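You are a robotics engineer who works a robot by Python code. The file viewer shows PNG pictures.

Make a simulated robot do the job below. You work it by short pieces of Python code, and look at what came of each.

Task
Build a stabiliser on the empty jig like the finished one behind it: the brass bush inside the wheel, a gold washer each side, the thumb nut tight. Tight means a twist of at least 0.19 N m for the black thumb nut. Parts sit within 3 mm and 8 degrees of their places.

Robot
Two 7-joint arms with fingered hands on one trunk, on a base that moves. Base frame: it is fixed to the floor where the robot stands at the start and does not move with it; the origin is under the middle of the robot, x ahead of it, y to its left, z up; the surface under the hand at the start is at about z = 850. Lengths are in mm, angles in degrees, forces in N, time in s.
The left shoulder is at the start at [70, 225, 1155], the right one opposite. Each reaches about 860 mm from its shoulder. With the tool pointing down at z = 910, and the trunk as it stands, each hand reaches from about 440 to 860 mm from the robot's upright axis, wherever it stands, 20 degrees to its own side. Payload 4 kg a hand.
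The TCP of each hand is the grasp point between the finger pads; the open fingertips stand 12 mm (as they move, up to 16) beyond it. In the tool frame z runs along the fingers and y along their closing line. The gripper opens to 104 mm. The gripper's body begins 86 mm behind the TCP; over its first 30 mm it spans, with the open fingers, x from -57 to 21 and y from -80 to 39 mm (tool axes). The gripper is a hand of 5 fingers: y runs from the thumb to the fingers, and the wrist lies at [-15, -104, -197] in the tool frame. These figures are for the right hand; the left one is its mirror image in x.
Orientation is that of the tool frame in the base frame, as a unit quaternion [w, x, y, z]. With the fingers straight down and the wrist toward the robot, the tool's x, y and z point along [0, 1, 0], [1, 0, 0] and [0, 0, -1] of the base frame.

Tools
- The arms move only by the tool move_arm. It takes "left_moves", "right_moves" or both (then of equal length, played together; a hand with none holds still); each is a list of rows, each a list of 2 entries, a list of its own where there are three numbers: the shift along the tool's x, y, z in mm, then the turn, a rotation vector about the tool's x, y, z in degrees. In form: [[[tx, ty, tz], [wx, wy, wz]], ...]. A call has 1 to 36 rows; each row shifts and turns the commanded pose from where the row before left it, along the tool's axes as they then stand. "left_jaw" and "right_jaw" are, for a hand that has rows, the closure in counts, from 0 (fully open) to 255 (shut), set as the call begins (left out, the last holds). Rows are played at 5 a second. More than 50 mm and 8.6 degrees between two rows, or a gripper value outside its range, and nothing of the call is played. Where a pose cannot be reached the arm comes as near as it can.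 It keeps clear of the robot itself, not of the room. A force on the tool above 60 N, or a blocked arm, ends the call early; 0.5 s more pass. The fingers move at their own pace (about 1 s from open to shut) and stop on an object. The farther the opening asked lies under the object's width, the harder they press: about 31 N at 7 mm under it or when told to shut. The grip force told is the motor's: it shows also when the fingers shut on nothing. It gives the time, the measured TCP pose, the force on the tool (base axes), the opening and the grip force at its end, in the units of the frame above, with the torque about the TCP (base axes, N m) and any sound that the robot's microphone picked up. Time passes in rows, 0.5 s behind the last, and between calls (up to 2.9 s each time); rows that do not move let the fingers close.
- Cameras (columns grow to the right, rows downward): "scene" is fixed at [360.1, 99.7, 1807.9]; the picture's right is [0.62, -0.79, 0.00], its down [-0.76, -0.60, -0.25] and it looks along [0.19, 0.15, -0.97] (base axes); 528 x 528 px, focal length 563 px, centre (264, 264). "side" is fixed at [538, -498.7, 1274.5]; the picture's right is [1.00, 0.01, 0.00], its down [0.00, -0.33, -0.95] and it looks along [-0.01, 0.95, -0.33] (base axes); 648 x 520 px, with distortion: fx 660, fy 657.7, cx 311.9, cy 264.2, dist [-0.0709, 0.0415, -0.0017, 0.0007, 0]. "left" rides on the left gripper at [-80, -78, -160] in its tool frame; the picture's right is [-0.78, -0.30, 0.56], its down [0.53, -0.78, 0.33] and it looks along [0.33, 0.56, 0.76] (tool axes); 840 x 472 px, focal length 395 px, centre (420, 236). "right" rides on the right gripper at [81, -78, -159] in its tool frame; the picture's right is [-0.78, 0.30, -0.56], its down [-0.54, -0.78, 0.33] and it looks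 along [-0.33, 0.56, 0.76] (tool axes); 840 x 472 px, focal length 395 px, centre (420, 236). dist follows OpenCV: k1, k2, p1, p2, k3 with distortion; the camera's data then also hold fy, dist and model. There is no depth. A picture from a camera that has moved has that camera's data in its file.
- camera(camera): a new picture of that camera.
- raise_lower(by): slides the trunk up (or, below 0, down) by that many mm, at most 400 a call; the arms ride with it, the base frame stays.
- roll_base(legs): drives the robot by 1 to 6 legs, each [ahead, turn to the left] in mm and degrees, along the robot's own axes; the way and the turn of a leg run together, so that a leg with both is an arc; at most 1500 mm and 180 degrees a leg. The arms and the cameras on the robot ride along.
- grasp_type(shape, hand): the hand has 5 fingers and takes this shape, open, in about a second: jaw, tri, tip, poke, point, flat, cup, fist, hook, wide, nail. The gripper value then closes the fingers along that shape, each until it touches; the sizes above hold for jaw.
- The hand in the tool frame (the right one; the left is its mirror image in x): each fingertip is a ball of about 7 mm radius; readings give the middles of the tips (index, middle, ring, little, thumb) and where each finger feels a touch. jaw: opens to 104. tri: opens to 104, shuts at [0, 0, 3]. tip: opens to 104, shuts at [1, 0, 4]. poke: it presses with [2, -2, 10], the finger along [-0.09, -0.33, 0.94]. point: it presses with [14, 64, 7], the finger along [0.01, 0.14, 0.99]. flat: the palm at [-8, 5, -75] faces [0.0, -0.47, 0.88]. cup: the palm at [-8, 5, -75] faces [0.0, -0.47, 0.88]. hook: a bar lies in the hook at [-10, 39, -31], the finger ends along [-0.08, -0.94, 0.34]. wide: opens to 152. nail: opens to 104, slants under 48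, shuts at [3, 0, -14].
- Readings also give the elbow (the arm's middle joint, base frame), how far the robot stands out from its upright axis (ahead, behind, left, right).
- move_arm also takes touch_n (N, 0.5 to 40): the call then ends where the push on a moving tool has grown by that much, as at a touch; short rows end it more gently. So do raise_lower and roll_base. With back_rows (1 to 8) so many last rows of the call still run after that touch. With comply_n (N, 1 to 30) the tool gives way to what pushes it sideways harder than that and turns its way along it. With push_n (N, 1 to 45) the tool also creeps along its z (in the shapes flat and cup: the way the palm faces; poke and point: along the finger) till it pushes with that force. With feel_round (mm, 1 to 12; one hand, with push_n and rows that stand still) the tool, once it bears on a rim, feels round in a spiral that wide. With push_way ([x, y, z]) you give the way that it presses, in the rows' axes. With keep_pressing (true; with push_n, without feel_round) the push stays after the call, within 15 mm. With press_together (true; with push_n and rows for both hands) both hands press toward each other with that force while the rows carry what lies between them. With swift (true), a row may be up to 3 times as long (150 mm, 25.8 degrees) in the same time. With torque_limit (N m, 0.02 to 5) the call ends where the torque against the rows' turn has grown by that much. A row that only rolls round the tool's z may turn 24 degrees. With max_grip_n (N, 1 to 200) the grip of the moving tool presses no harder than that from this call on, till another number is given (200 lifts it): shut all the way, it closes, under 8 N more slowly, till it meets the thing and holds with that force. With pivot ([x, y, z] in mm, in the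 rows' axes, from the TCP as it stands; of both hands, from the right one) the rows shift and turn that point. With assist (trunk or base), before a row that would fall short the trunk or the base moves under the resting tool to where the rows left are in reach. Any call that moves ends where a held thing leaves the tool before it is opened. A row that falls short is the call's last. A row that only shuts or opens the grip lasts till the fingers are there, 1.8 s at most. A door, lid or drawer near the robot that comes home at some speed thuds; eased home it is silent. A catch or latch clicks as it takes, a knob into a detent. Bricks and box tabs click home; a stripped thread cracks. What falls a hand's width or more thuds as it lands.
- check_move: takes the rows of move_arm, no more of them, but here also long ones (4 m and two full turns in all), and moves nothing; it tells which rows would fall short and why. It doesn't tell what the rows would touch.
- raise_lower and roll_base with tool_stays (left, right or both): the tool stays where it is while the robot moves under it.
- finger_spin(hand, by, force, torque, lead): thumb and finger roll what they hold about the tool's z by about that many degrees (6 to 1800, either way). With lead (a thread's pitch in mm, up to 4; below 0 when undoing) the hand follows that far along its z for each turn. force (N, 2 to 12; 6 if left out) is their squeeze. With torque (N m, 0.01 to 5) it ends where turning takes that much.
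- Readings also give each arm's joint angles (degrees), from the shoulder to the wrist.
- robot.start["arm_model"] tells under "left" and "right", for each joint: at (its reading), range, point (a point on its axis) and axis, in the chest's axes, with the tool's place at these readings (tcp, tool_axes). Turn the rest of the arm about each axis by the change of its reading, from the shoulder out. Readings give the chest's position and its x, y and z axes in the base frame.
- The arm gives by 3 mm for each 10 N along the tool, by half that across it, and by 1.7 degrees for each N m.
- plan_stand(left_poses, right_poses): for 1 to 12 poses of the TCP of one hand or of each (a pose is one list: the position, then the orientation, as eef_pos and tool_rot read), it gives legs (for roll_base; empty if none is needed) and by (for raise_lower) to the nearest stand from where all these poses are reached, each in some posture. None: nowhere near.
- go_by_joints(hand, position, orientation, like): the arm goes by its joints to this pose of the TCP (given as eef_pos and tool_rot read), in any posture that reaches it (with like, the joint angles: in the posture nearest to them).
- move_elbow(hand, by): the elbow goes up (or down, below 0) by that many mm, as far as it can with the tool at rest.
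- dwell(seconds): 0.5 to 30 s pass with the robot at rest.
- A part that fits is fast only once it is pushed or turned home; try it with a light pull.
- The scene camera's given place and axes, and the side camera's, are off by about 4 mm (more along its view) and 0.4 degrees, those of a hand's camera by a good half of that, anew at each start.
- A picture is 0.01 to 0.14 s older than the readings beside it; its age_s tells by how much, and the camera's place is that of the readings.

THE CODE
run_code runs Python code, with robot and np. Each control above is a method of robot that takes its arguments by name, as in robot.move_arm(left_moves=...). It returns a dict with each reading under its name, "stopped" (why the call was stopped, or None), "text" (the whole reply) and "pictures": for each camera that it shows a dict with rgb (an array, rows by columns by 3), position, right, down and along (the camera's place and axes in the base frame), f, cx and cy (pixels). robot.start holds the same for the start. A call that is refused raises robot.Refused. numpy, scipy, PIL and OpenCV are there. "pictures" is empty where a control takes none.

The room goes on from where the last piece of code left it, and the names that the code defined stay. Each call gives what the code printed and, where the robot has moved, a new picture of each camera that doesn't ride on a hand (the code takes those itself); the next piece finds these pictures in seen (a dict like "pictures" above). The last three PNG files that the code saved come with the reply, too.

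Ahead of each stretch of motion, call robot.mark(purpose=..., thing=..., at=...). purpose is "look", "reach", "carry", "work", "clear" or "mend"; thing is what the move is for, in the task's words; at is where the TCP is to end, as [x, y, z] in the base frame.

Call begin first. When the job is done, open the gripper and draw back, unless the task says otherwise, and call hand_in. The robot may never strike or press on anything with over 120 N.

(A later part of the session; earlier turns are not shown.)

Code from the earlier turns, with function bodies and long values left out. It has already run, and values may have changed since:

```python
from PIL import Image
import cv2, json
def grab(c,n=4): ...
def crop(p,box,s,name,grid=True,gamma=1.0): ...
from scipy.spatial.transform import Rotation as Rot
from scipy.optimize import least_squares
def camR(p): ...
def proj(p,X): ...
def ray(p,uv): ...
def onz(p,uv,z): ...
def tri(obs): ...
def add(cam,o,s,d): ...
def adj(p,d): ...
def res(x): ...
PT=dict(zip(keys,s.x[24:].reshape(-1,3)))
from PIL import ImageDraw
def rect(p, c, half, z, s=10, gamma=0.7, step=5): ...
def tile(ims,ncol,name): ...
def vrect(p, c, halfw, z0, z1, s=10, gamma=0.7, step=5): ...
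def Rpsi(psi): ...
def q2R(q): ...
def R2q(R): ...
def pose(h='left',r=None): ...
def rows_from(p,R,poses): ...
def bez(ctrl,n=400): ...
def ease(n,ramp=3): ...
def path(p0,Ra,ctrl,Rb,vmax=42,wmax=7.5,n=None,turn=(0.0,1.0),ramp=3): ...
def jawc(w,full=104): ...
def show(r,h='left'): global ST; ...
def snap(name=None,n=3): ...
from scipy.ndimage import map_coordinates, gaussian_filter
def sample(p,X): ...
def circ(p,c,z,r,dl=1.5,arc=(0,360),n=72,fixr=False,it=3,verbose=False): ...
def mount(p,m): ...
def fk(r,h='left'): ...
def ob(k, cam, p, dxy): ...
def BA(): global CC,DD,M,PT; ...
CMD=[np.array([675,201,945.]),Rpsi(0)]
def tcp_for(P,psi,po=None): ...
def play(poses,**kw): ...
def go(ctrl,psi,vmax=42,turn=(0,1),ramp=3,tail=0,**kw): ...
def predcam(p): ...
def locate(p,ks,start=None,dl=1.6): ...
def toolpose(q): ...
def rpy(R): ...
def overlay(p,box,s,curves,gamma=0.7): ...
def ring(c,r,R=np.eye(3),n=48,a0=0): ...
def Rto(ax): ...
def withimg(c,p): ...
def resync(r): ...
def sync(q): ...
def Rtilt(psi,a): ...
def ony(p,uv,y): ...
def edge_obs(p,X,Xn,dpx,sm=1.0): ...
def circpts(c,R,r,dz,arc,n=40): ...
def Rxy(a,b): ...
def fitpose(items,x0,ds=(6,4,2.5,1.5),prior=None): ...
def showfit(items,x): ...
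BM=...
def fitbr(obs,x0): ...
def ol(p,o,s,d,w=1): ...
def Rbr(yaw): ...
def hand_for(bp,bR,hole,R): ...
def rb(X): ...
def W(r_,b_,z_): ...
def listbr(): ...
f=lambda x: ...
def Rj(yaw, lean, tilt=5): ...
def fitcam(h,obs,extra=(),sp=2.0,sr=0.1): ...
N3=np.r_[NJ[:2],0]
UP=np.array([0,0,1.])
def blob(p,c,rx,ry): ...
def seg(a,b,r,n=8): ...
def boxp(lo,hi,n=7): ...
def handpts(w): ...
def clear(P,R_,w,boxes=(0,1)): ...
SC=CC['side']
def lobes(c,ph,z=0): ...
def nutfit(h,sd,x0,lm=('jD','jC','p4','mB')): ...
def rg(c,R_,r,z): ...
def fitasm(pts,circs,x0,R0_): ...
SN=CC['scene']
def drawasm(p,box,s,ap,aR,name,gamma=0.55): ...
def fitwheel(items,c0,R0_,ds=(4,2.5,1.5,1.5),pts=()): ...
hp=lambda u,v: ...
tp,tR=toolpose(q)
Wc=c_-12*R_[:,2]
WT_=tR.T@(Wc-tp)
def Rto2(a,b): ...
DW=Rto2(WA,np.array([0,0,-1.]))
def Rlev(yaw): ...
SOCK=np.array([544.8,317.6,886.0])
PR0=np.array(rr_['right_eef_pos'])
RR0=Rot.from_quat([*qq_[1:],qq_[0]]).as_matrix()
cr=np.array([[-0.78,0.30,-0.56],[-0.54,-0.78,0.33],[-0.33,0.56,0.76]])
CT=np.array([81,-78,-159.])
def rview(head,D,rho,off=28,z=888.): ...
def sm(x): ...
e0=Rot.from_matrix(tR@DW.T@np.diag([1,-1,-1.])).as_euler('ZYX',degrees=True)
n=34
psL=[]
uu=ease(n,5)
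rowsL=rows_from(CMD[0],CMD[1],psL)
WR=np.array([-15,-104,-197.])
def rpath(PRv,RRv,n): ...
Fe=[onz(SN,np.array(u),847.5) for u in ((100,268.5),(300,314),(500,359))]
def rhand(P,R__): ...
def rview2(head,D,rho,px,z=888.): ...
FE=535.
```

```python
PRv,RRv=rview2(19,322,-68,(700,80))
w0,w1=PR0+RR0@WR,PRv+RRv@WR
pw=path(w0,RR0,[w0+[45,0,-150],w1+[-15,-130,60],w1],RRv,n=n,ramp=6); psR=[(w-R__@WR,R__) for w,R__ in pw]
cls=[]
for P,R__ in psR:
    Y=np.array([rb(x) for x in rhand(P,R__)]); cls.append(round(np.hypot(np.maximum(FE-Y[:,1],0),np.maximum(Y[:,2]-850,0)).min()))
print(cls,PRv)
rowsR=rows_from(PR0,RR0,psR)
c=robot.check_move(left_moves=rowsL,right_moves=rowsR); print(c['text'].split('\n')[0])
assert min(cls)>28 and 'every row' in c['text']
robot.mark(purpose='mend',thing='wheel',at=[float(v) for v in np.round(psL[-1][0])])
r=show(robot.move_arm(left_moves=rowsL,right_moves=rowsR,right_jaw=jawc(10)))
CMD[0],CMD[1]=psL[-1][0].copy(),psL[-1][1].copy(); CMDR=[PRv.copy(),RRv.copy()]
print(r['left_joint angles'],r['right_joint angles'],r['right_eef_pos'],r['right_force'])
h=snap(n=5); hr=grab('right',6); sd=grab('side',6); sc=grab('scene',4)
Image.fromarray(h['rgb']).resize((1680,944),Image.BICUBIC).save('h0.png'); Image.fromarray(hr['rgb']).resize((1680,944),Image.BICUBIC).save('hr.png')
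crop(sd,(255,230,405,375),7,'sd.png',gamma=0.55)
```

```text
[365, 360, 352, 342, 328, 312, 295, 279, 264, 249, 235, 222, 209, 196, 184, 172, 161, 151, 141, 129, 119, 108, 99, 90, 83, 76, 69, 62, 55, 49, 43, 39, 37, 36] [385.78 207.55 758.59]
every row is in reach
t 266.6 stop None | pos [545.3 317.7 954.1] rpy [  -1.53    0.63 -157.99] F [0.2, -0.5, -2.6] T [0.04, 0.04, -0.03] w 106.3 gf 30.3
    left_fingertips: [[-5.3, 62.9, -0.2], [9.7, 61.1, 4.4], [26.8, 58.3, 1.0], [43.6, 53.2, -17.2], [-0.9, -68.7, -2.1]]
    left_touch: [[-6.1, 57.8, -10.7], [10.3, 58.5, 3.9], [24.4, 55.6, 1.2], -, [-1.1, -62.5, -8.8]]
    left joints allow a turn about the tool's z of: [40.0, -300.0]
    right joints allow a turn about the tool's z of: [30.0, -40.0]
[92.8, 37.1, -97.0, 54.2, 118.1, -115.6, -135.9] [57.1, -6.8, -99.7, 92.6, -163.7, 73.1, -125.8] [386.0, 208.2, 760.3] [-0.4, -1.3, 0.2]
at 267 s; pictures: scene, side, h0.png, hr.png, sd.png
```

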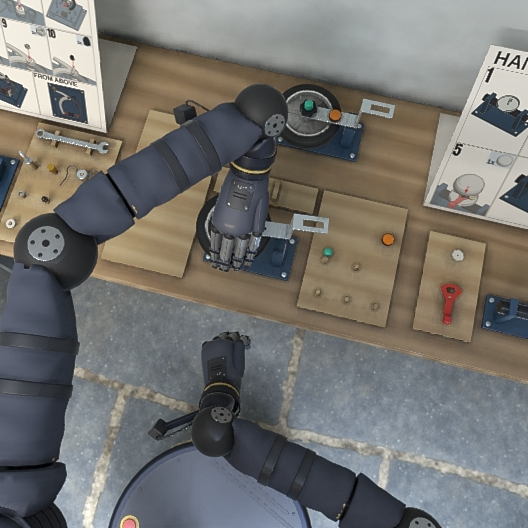

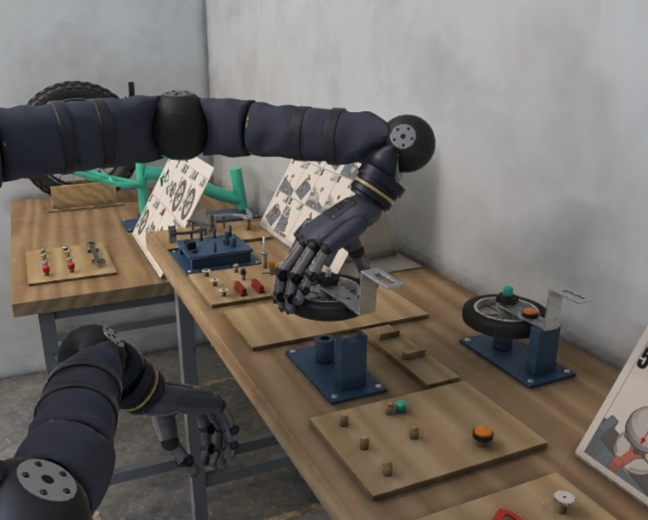

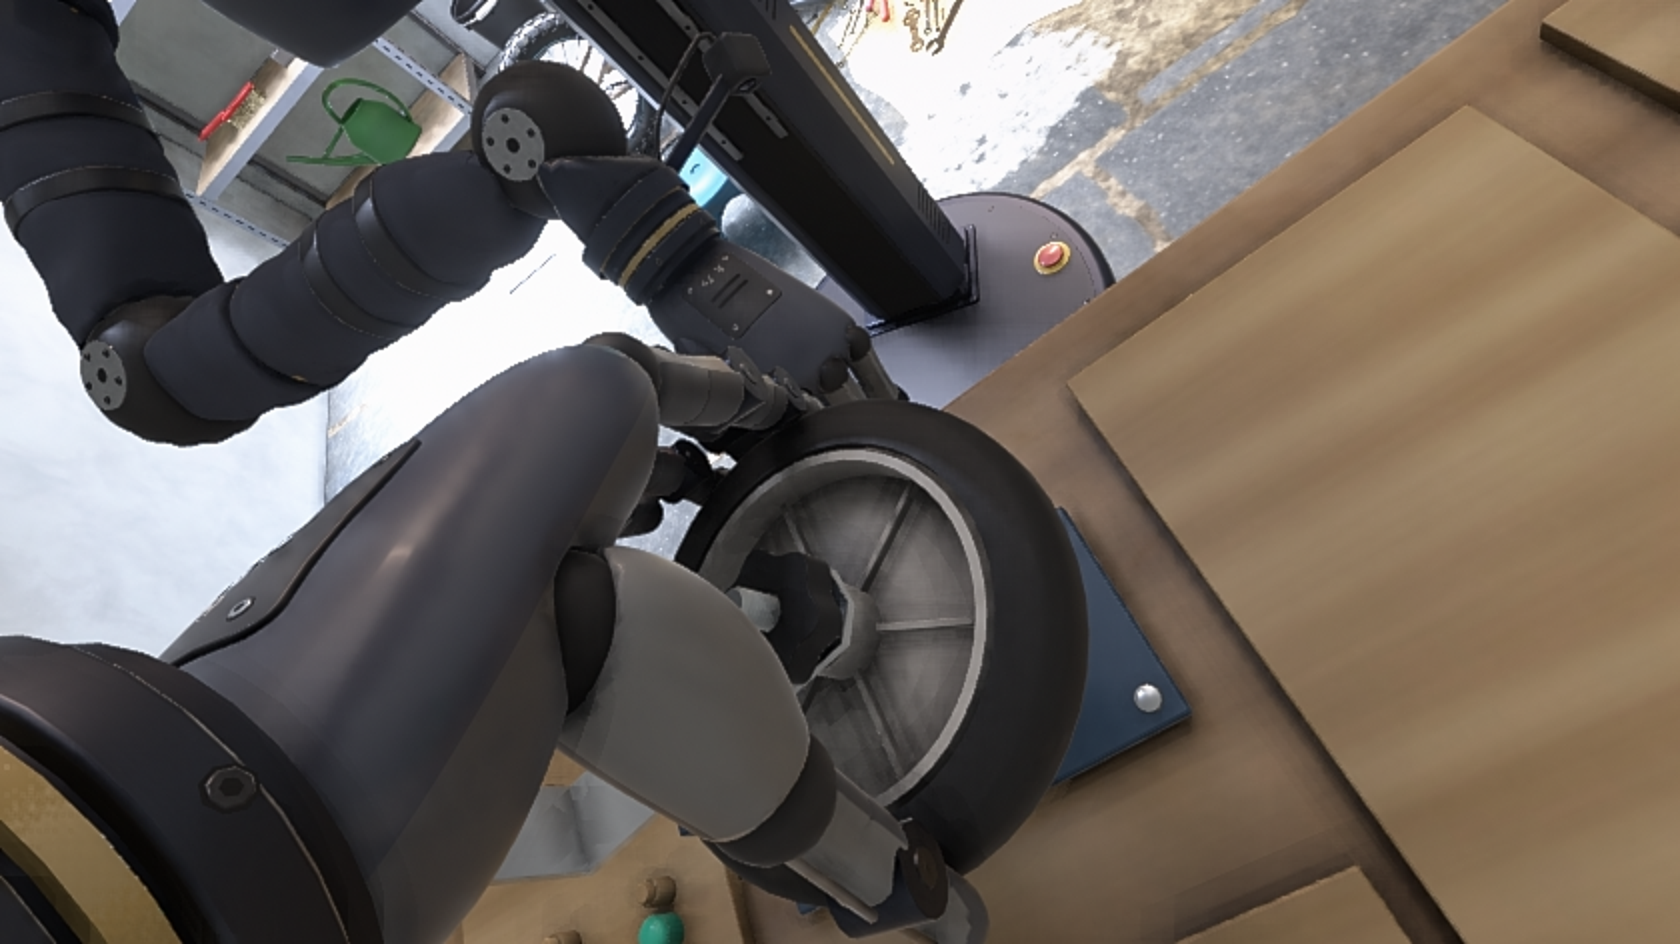

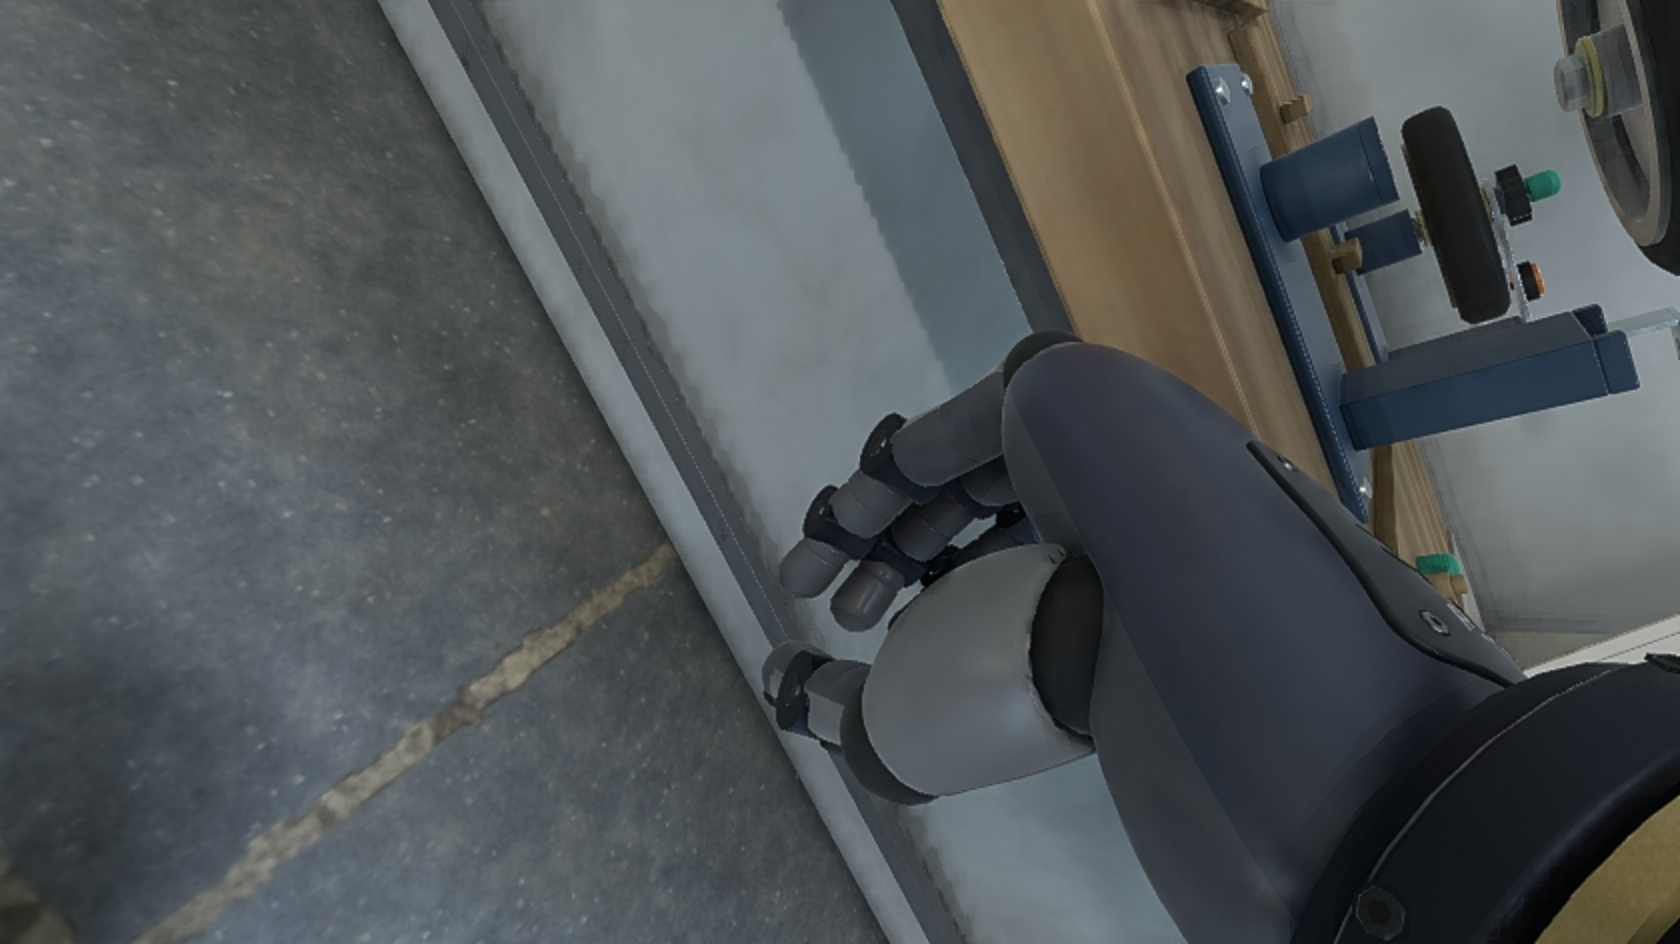

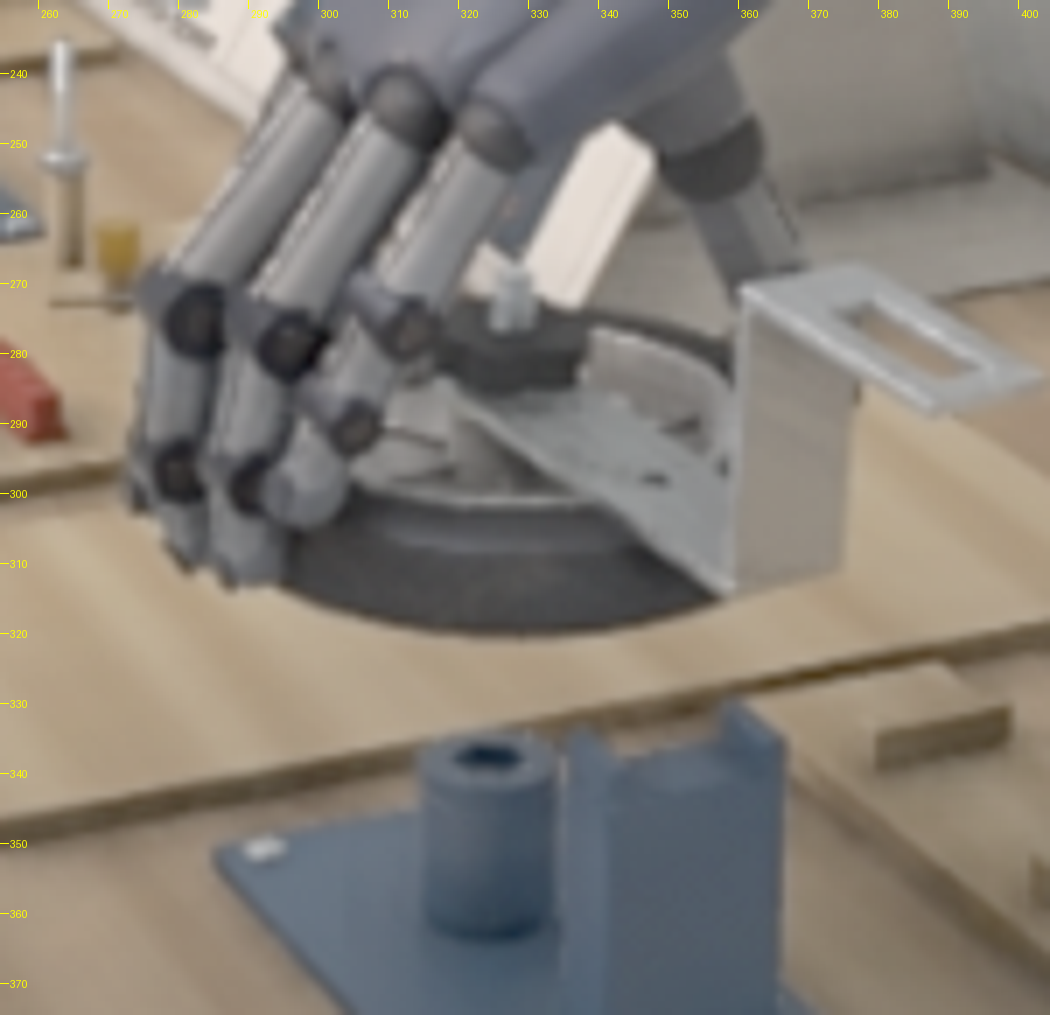

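```python
hr=grab('right',12)
def fitR(hr,obs):
    f=lambda x: np.r_[x[:3]/2.5,x[3:]/0.35,np.concatenate([(proj(adj(hr,x),X)-uv)/0.5 for X,uv in obs])]
    s=least_squares(f,np.zeros(6),loss='soft_l1'); print('d',s.x,'res',np.round(s.fun[6:]*.5,1)); return s.x
dRc=fitR(hr,[(PT['jB'],hp(1222,91)),(PT['jA'],hp(1247,85)),(PT['jD'],hp(1365,490)),(PT['mcap'],hp(1559,181)),(SOCK,hp(1386,158)),(PT['mrefl'],hp(1543,279))])
qr=adj(hr,dRc); print(qr['position'])
def upright(p,c,hw,z0,z1,s=14,gamma=0.6):
    d=np.array(c)-p['position']; d[2]=0; d/=np.linalg.norm(d); rt=np.array([d[1],-d[0],0])
    gx=(np.arange(int(2*hw*s))+0.5)/s-hw; gz=z1-(np.arange(int((z1-z0)*s))+0.5)/s
    X=np.array([c[0],c[1],0])+gx[None,:,None]*rt+gz[:,None,None]*UP
    uv=proj(p,X.reshape(-1,3)).reshape(len(gz),len(gx),2).astype(np.float32)-0.5
    a=cv2.remap(p['rgb'],uv[...,0],uv[...,1],cv2.INTER_CUBIC); a=(255*(a/255.)**gamma).astype(np.uint8)
    im=Image.fromarray(a); dr=ImageDraw.Draw(im)
    for k in range(-int(hw//5),int(hw//5)+1): t=(hw+5*k)*s; dr.line([(t,0),(t,8)],fill='yellow'); dr.text((t+2,8),str(5*k),fill='yellow')
    for z in range(int(z0//5+1)*5,int(z1),5): t=(z1-z)*s; dr.line([(0,t),(8,t)],fill='yellow'); dr.text((10,t-5),str(z),fill='yellow')
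    return im,a,rt,d
im,a,RT,DD=upright(qr,SOCK,30,875,950,s=14); im.save('u.png'); print(RT,np.degrees(np.arctan2(DD[1],DD[0])))
im,a,_,_=upright(qr,SOCK,15,920,942,s=40,gamma=0.8); im.save('u2.png')
```

```text
d [1.73 1.96 1.82 0.32 0.49 0.12] res [-1.2  0.3  0.3 -0.7  0.  -0.3 -0.   0.2  0.7  0.3 -0.2  0. ]
[243.53 214.06 891.82]
[ 0.33 -0.95  0.  ] 18.96625333511566
at 267 s; pictures: u.png, u2.png
```

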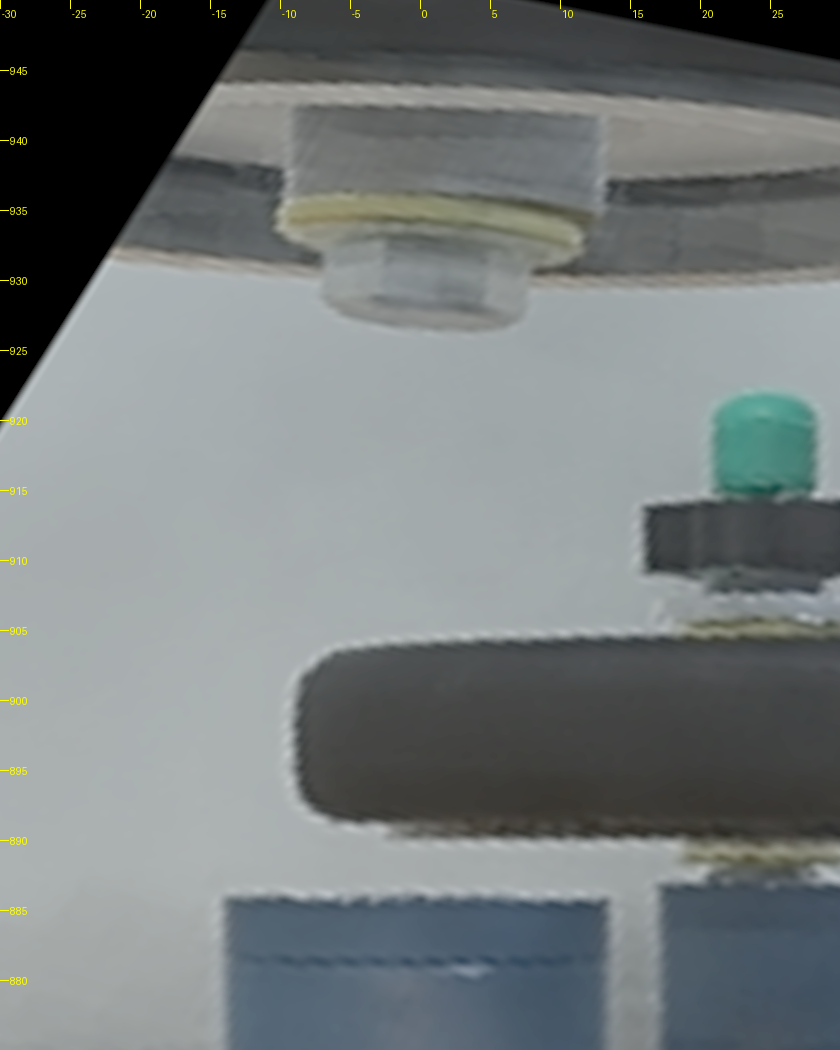

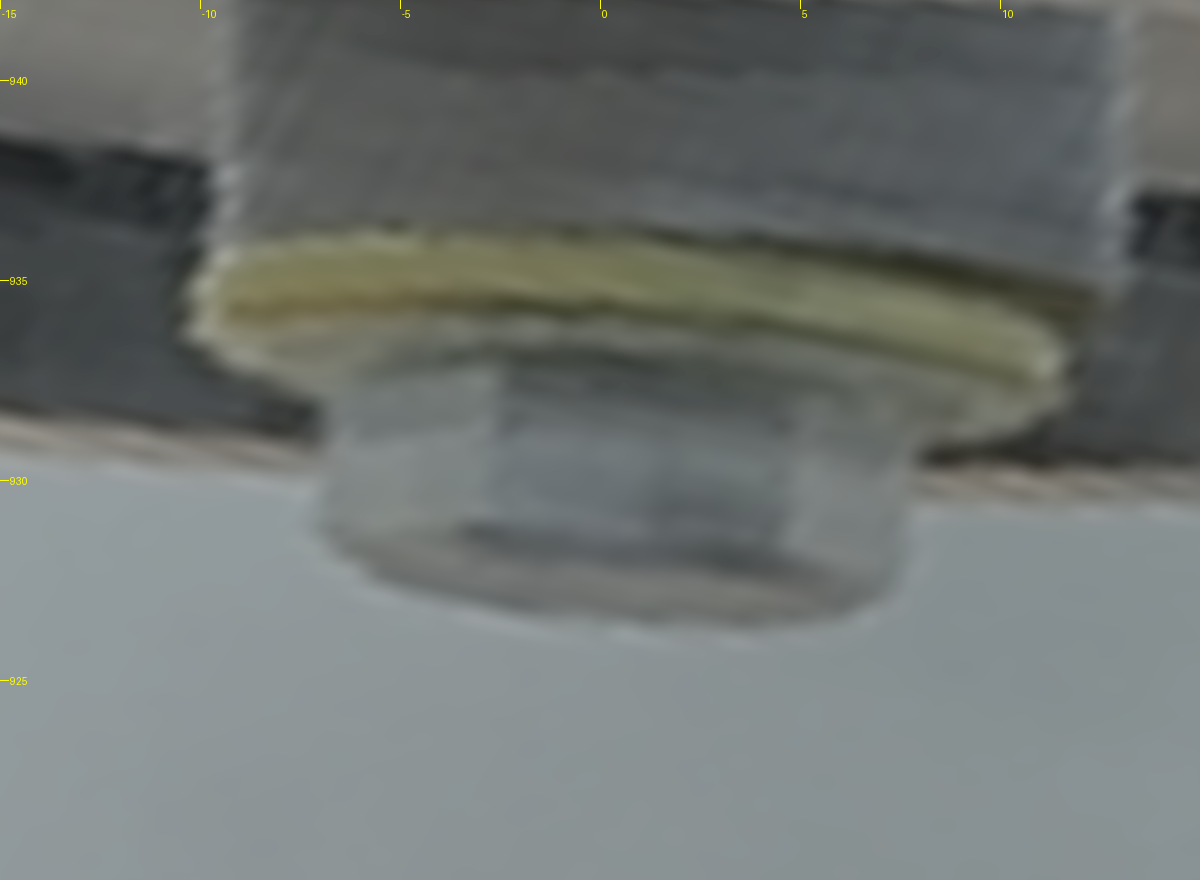

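```python
sd=grab('side',10); sc=grab('scene',8)
crop(sd,(310,258,410,325),12,'sd.png',gamma=0.7); crop(sc,(255,205,340,250),14,'sc.png',gamma=0.9); crop(h,(345,255,455,355),10,'h.png',gamma=0.5)
```

```text
at 267 s; pictures: sd.png, sc.png, h.png
```

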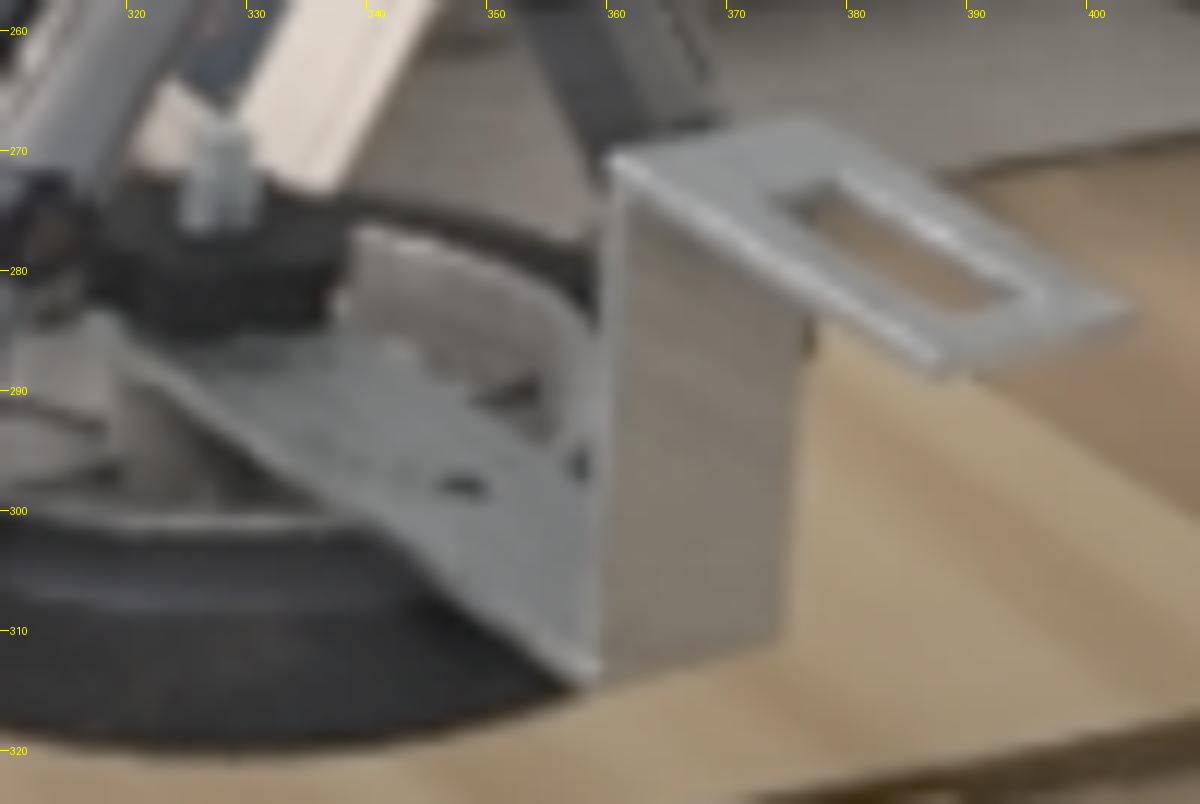

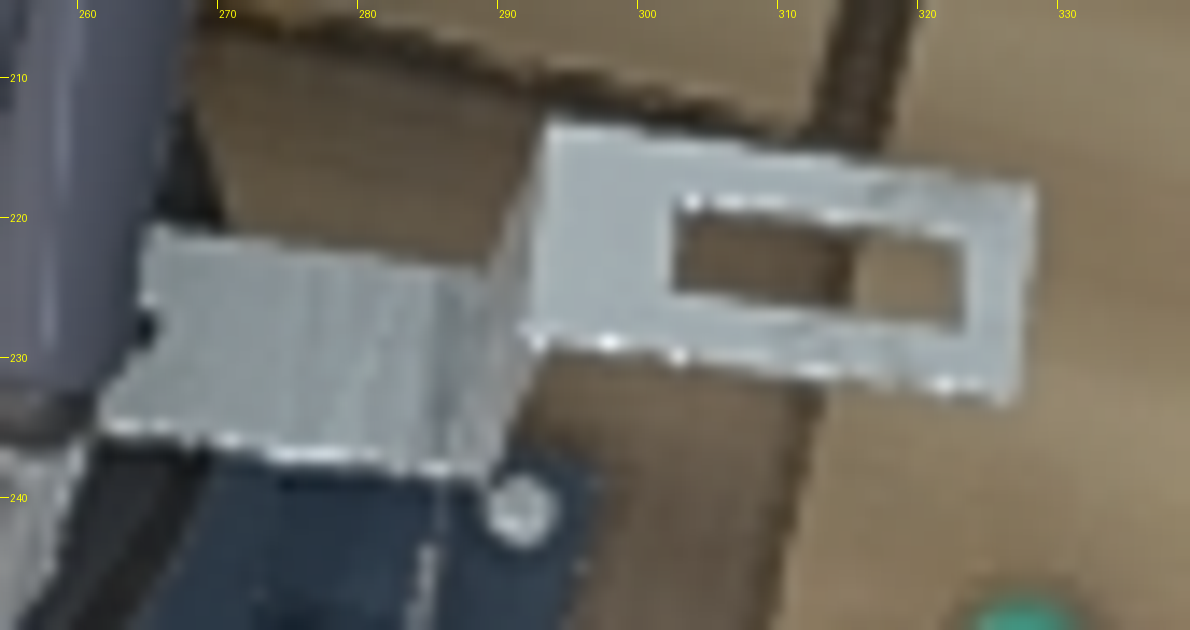

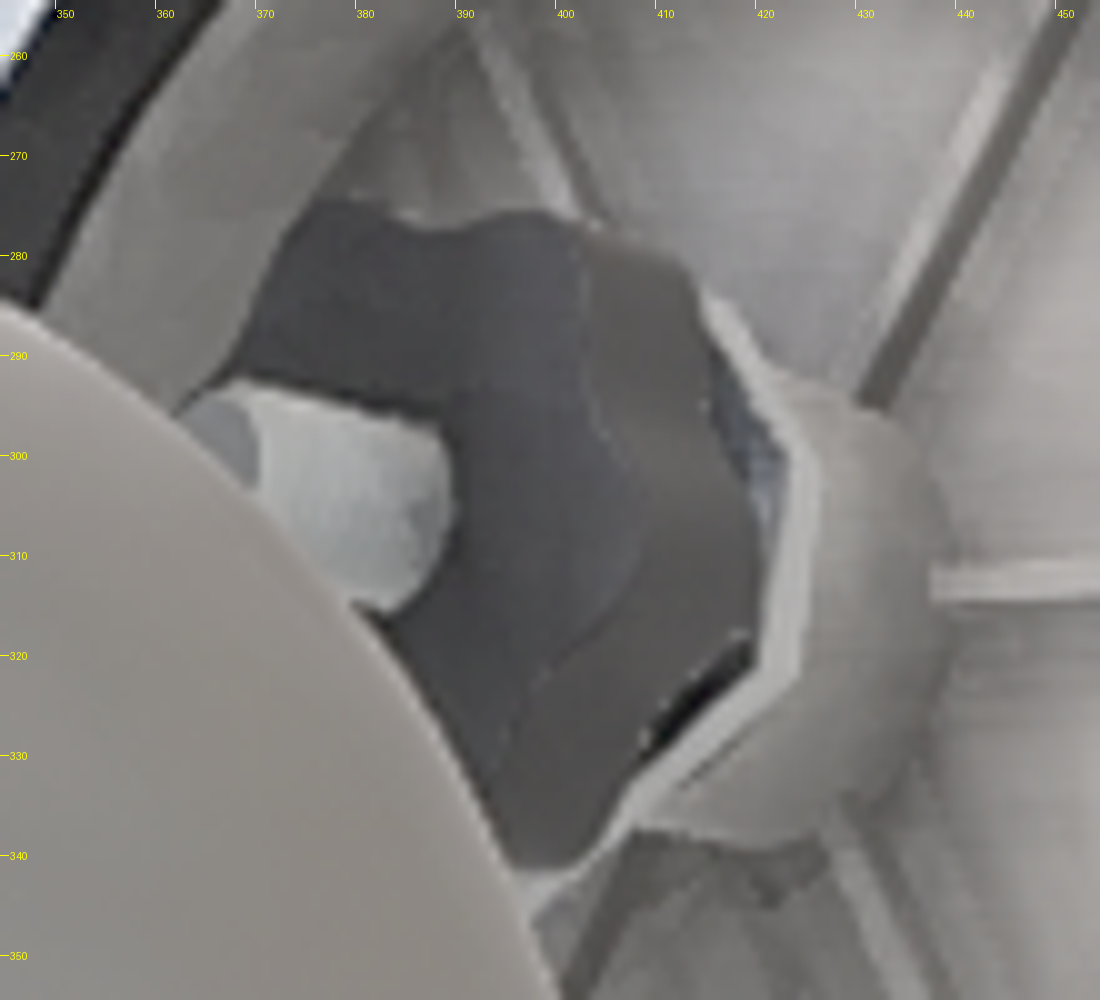

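```python
def upt(lat,z): return proj(qr,np.r_[SOCK[:2],z]+lat*RT)
ZH=-39.3; ZT=22.5
pts=ol(SC,np.array([310-.4,258]),12,{'tFL':(605,150),'tBL':(815,116),'tFR':(945,362),'tBR':(1142,305),'lF':(595,692),'lB':(785,648),'S':(465,487)},1.5)\
 +[(SC,(0,0,ZT),np.array([310-.4+224/12,258+128/12]),2),(SC,(0,0,11.5),np.array([310-.4+219/12,258+218/12]),2)]\
 +ol(SN,np.array([255,205]),14,{'tBL':(545,118),'tFL':(523,343),'tBR':(1038,181),'tFR':(1018,407),'iF':(475,478)},1.5)\
 +[(qr,(0,0,ZH),upt(0.2+0.25,927.2),2),(qr,(0,0,-34),upt(0.6+0.25,932.7),2)]
ap,aR=fitasm(pts,[],np.array([547,316,966.]),Rbr(-60))
print('head',ap+aR@[0,0,ZH],'top',ap+aR@[0,0,ZT],'lF',ap+aR@BM['lF'])
print('socket side proj',proj(SC,SOCK)+[.4,0],'obs',(255+490/7,230+757/7))
```

```text
hole [548.23 314.74 966.68] ZYX [-57.8    4.81   0.86] axis [ 0.03 -0.08  1.  ] res [ 1.5  0.5 -0.9 -0.8 -0.  -0.3 -0.2  0.6  0.4  0.6 -0.1 -0.2 -0.6 -0.7 -0.2 -0.9  0.  -0.6  0.4  1.   0.4 -0.9 -0.3  1.1 -0.1 -0.9 -1.2 -0.2  0.4
 -0.1 -0.7  0.6]
head [546.97 317.84 927.53] top [548.95 312.96 989.1 ] lF [586.1  232.92 955.97]
socket side proj [324.92 338.07] obs (325.0, 338.1428571428571)
at 267 s; pictures: none, as the robot has not moved
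```

```python
def Rasm(yaw,pitch,roll=0): return Rot.from_euler('ZYX',[yaw,pitch,roll],degrees=True).as_matrix()
def hand_to(head,Rn_,ap,aR):
    dR=Rn_@aR.T; hd=ap+aR@np.array([0,0,ZH]); return np.array(head)+dR@(CMD[0]-hd),dR@CMD[1]
Pt,Rt_=hand_to(SOCK+[0,0,3.0],Rasm(-59,-2.5),ap,aR); print(Pt-CMD[0],rpy(Rt_))
ps=path(CMD[0],CMD[1],[np.r_[Pt[:2],CMD[0][2]-14],Pt],Rt_,vmax=8,wmax=2,turn=(0,0.6))
c=robot.check_move(left_moves=rows_from(CMD[0],CMD[1],ps+[(Pt-[0,0,9],Rt_)])); print(c['text'].split('\n')[0]); assert 'every row' in c['text']
robot.mark(purpose='mend',thing='wheel',at=[float(v) for v in np.round(Pt-[0,0,8])])
r=play(ps,touch_n=4); print(r['left_joint angles'])
hr=grab('right',12); sd=grab('side',10); sc=grab('scene',8); h=snap(n=4)
qr=adj(hr,dRc)
im,a,RT,DD=upright(qr,SOCK,25,875,912,s=24,gamma=0.7); im.save('u.png')
crop(sd,(305,280,405,350),12,'sd.png',gamma=0.7); crop(sc,(255,210,340,255),14,'sc.png',gamma=0.9)
```

```text
[ -3.44   2.87 -39.49] [   6.11    0.9  -159.1 ]
every row is in reach
t 271.4 stop None | pos [541.  322.1 912.8] rpy [   5.71    0.99 -158.73] F [-0.9, 0.7, -4.8] T [0.12, 0.03, -0.01] w 106.3 gf 30.0
    left_fingertips: [[-6.7, 63.4, 0.0], [9.7, 61.1, 4.4], [26.8, 58.3, 1.0], [43.6, 53.2, -17.2], [-0.9, -68.7, -2.1]]
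    left_touch: [[-6.8, 58.1, -10.2], [9.1, 58.3, 3.7], [25.2, 55.2, 0.5], -, [-0.7, -60.7, -8.4]]
    left joints allow a turn about the tool's z of: [40.0, -290.0]
   cmd [539.44 325.24 914.32] fk [540.92 321.65 914.97]
[87.1, 41.2, -93.7, 57.0, 117.5, -109.6, -141.7]
at 272 s; pictures: scene, side, u.png, sd.png, sc.png
```

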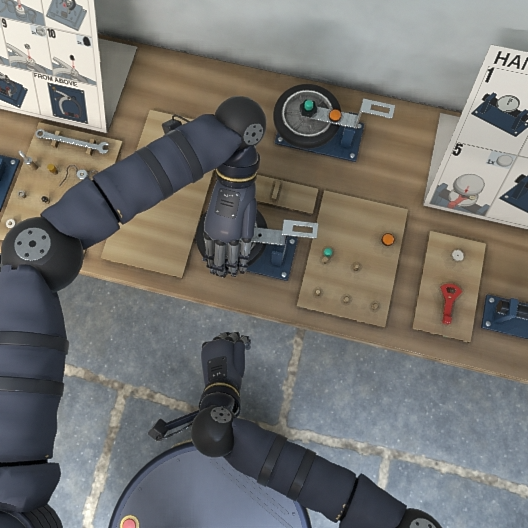

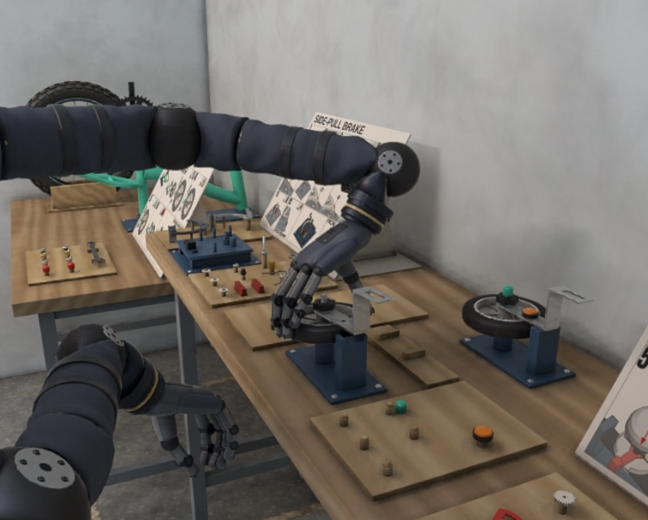

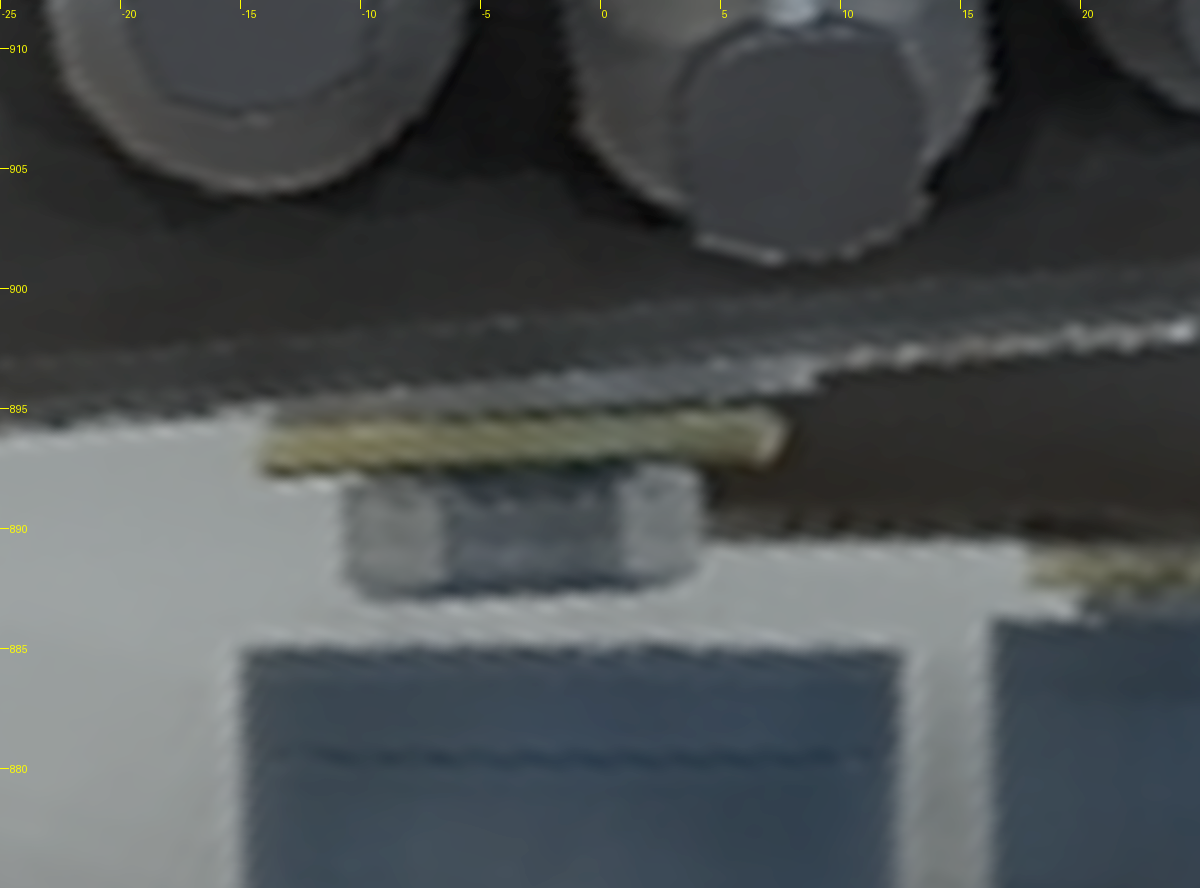

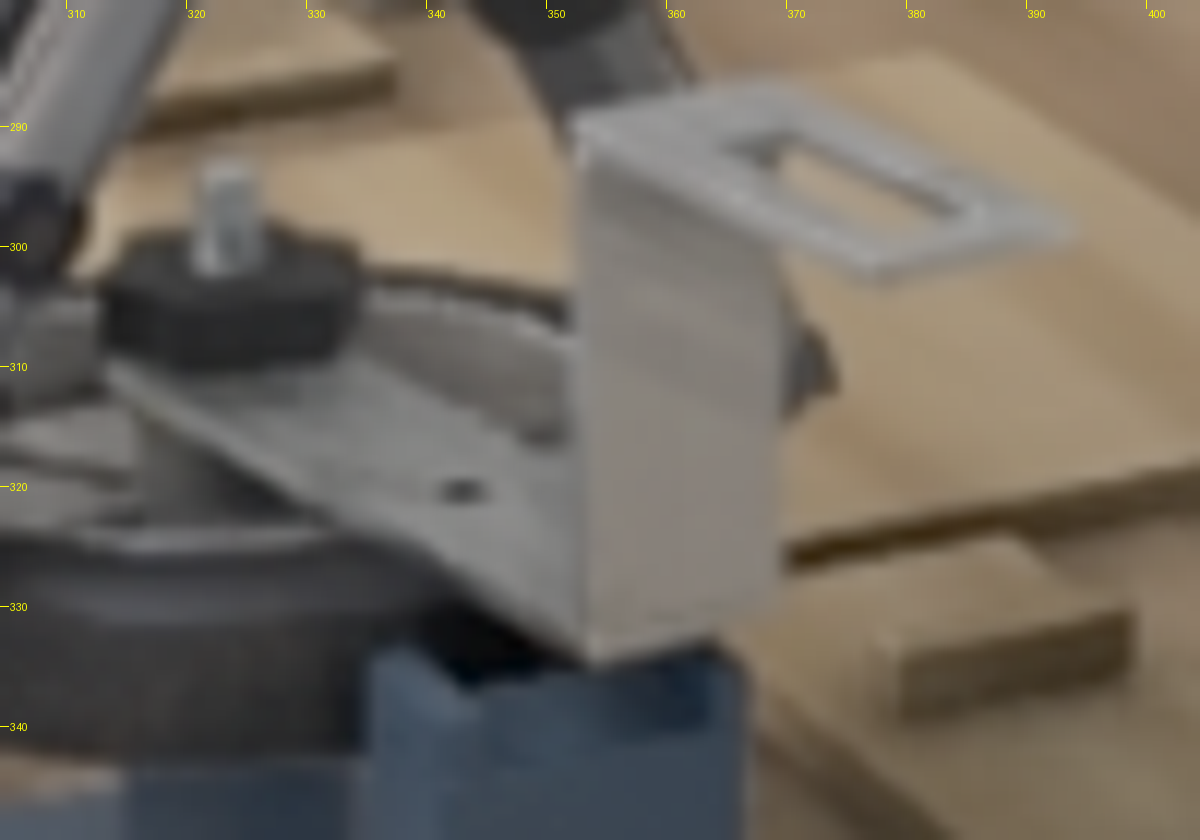

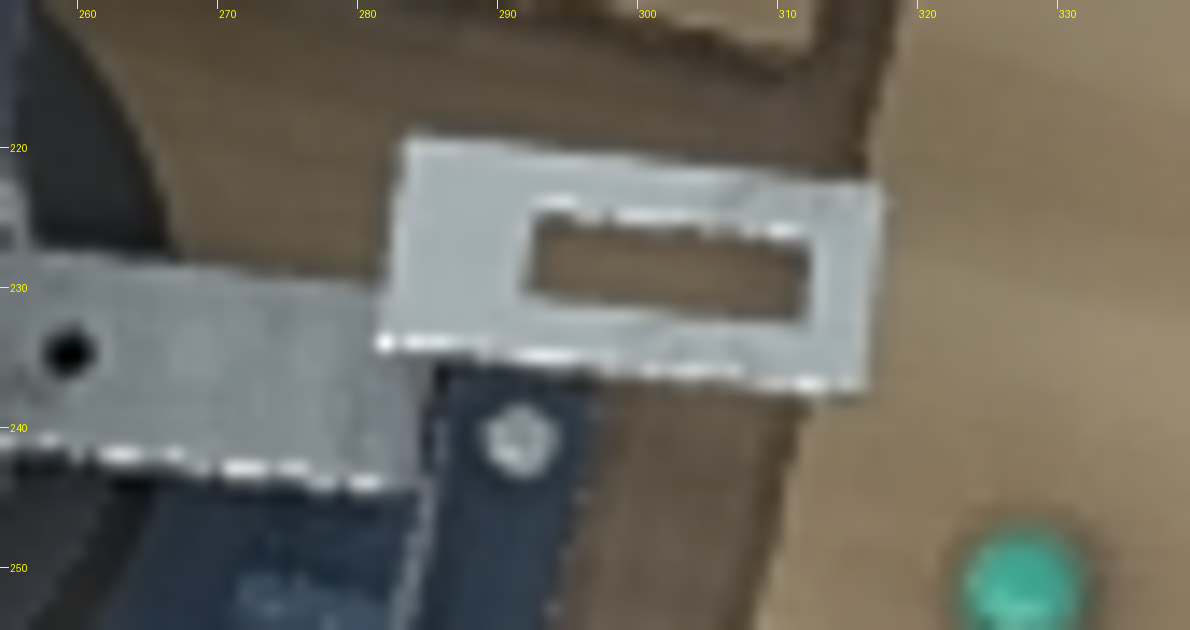

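```python
pts=ol(SC,np.array([305-.4,280]),12,{'tFL':(570,117),'tBL':(782,77),'tFR':(878,270),'tBR':(1085,228),'lF':(594,670),'lB':(785,615),'S':(462,490)},1.5)\
 +[(SC,(0,0,ZT),np.array([305-.4+228/12,280+172/12]),2),(SC,(0,0,11.5),np.array([305-.4+229/12,280+258/12]),2)]\
 +ol(SN,np.array([255,210]),14,{'tBL':(402,133),'tFL':(378,350),'tBR':(886,183),'tFR':(864,398),'S':(67,353)},1.5)
def upt2(lat,z): return proj(qr,np.r_[SOCK[:2],z]+lat*RT)
# express the right view relative to the socket as seen in it
qr2=dict(qr); qr2['position']=qr['position']+1.25*RT+np.array([0,0,1.0])
pts+=[(qr2,(0,0,ZH),upt2(-3.15,887.2),3),(qr2,(0,0,-34),upt2(-3.3,892.5),3)]
ap,aR=fitasm(pts,[],np.array([545,319,928.]),Rasm(-59,-2.5))
hd=ap+aR@[0,0,ZH]; print('head',hd,hd-SOCK,'top',ap+aR@[0,0,ZT],'lF',ap+aR@BM['lF'])
g=sd['rgb'].astype(float).mean(2); print(np.round(g[345:352,310:340].mean(0)))
```

```text
hole [543.63 320.68 927.44] ZYX [-58.68  -2.12   0.2 ] axis [-0.02  0.03  1.  ] res [ 0.9  0.1 -1.9 -0.3  1.1  0.1 -0.4 -0.6  0.1 -0.5 -0.6  0.2  0.4 -0.5 -0.1 -1.3  0.  -0.3  0.8  1.1  0.7 -0.7  0.1  1.2  0.1 -0.3  0.2  0.5 -0.2
  0.1 -0.3 -0.1]
head [544.51 319.51 888.17] [-0.29  1.91  2.17] top [543.14 321.35 949.92] lF [580.54 237.73 927.72]
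[62. 61. 59. 60. 56. 46. 38. 36. 36. 35. 35. 34. 33. 32. 31. 30. 29. 29. 28. 28. 28. 28. 29. 31. 41. 48. 48. 49. 50. 51.]
at 272 s; pictures: none, as the robot has not moved
```

```python
Pt,Rt_=hand_to(SOCK+[0,0,1.1],Rasm(-57.7,-2.8,0),ap,aR); print(Pt-CMD[0])
bt=(CMD[1].T@(ap-CMD[0]),CMD[1].T@aR)
r=play(path(CMD[0],CMD[1],[Pt],Rt_,vmax=1.5,wmax=1))
def rlook(name='u.png'):
    global hr,qr
    hr=grab('right',12); qr=adj(hr,dRc)
    im,a,_,_=upright(qr,SOCK,25,875,905,s=24,gamma=0.7); im.save(name)
    g=a.astype(float).mean(2); row=g[int((905-879)*24):int((905-876)*24)].mean(0); d=np.gradient(gaussian_filter(row,3)); x=(np.arange(len(row))+.5)/24-25
    L=x[np.argmin(np.where(x<-8,d,9))]; Rr=x[np.argmax(np.where((x>8)&(x<15.5),d,-9))]
    col=g[:,int((25-13.5)*24):int((25-12)*24)].mean(1); dz=np.gradient(gaussian_filter(col,3)); z=905-(np.arange(len(col))+.5)/24
    print('socket',round(L,2),round(Rr,2),'mid',round((L+Rr)/2,2),'top',round(z[np.argmin(np.where((z>883)&(z<887.5),dz,9))],2))
rlook(); sd=grab('side',10); crop(sd,(305,280,405,350),12,'sd.png',gamma=0.7)
```

```text
[ 0.11 -1.69 -1.15]
t 272.6 stop None | pos [542.2 320.4 913.7] rpy [   6.64    1.02 -157.89] F [-0.2, -0.2, -3.3] T [0.07, 0.04, 0.0] w 106.3 gf 30.2
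    left_fingertips: [[-6.7, 63.4, 0.0], [9.7, 61.1, 4.4], [26.8, 58.3, 1.0], [43.6, 53.2, -17.2], [-0.9, -68.7, -2.1]]
    left_touch: [[-5.4, 58.1, -10.0], [10.0, 58.1, 3.7], [25.1, 54.7, 1.4], -, [-0.8, -60.9, -9.5]]
    left joints allow a turn about the tool's z of: [40.0, -290.0]
   cmd [539.55 323.56 913.17] fk [542.31 321.02 913.74]
socket -14.77 12.48 mid -1.15 top 885.19
at 273 s; pictures: scene, side, u.png, sd.png
```

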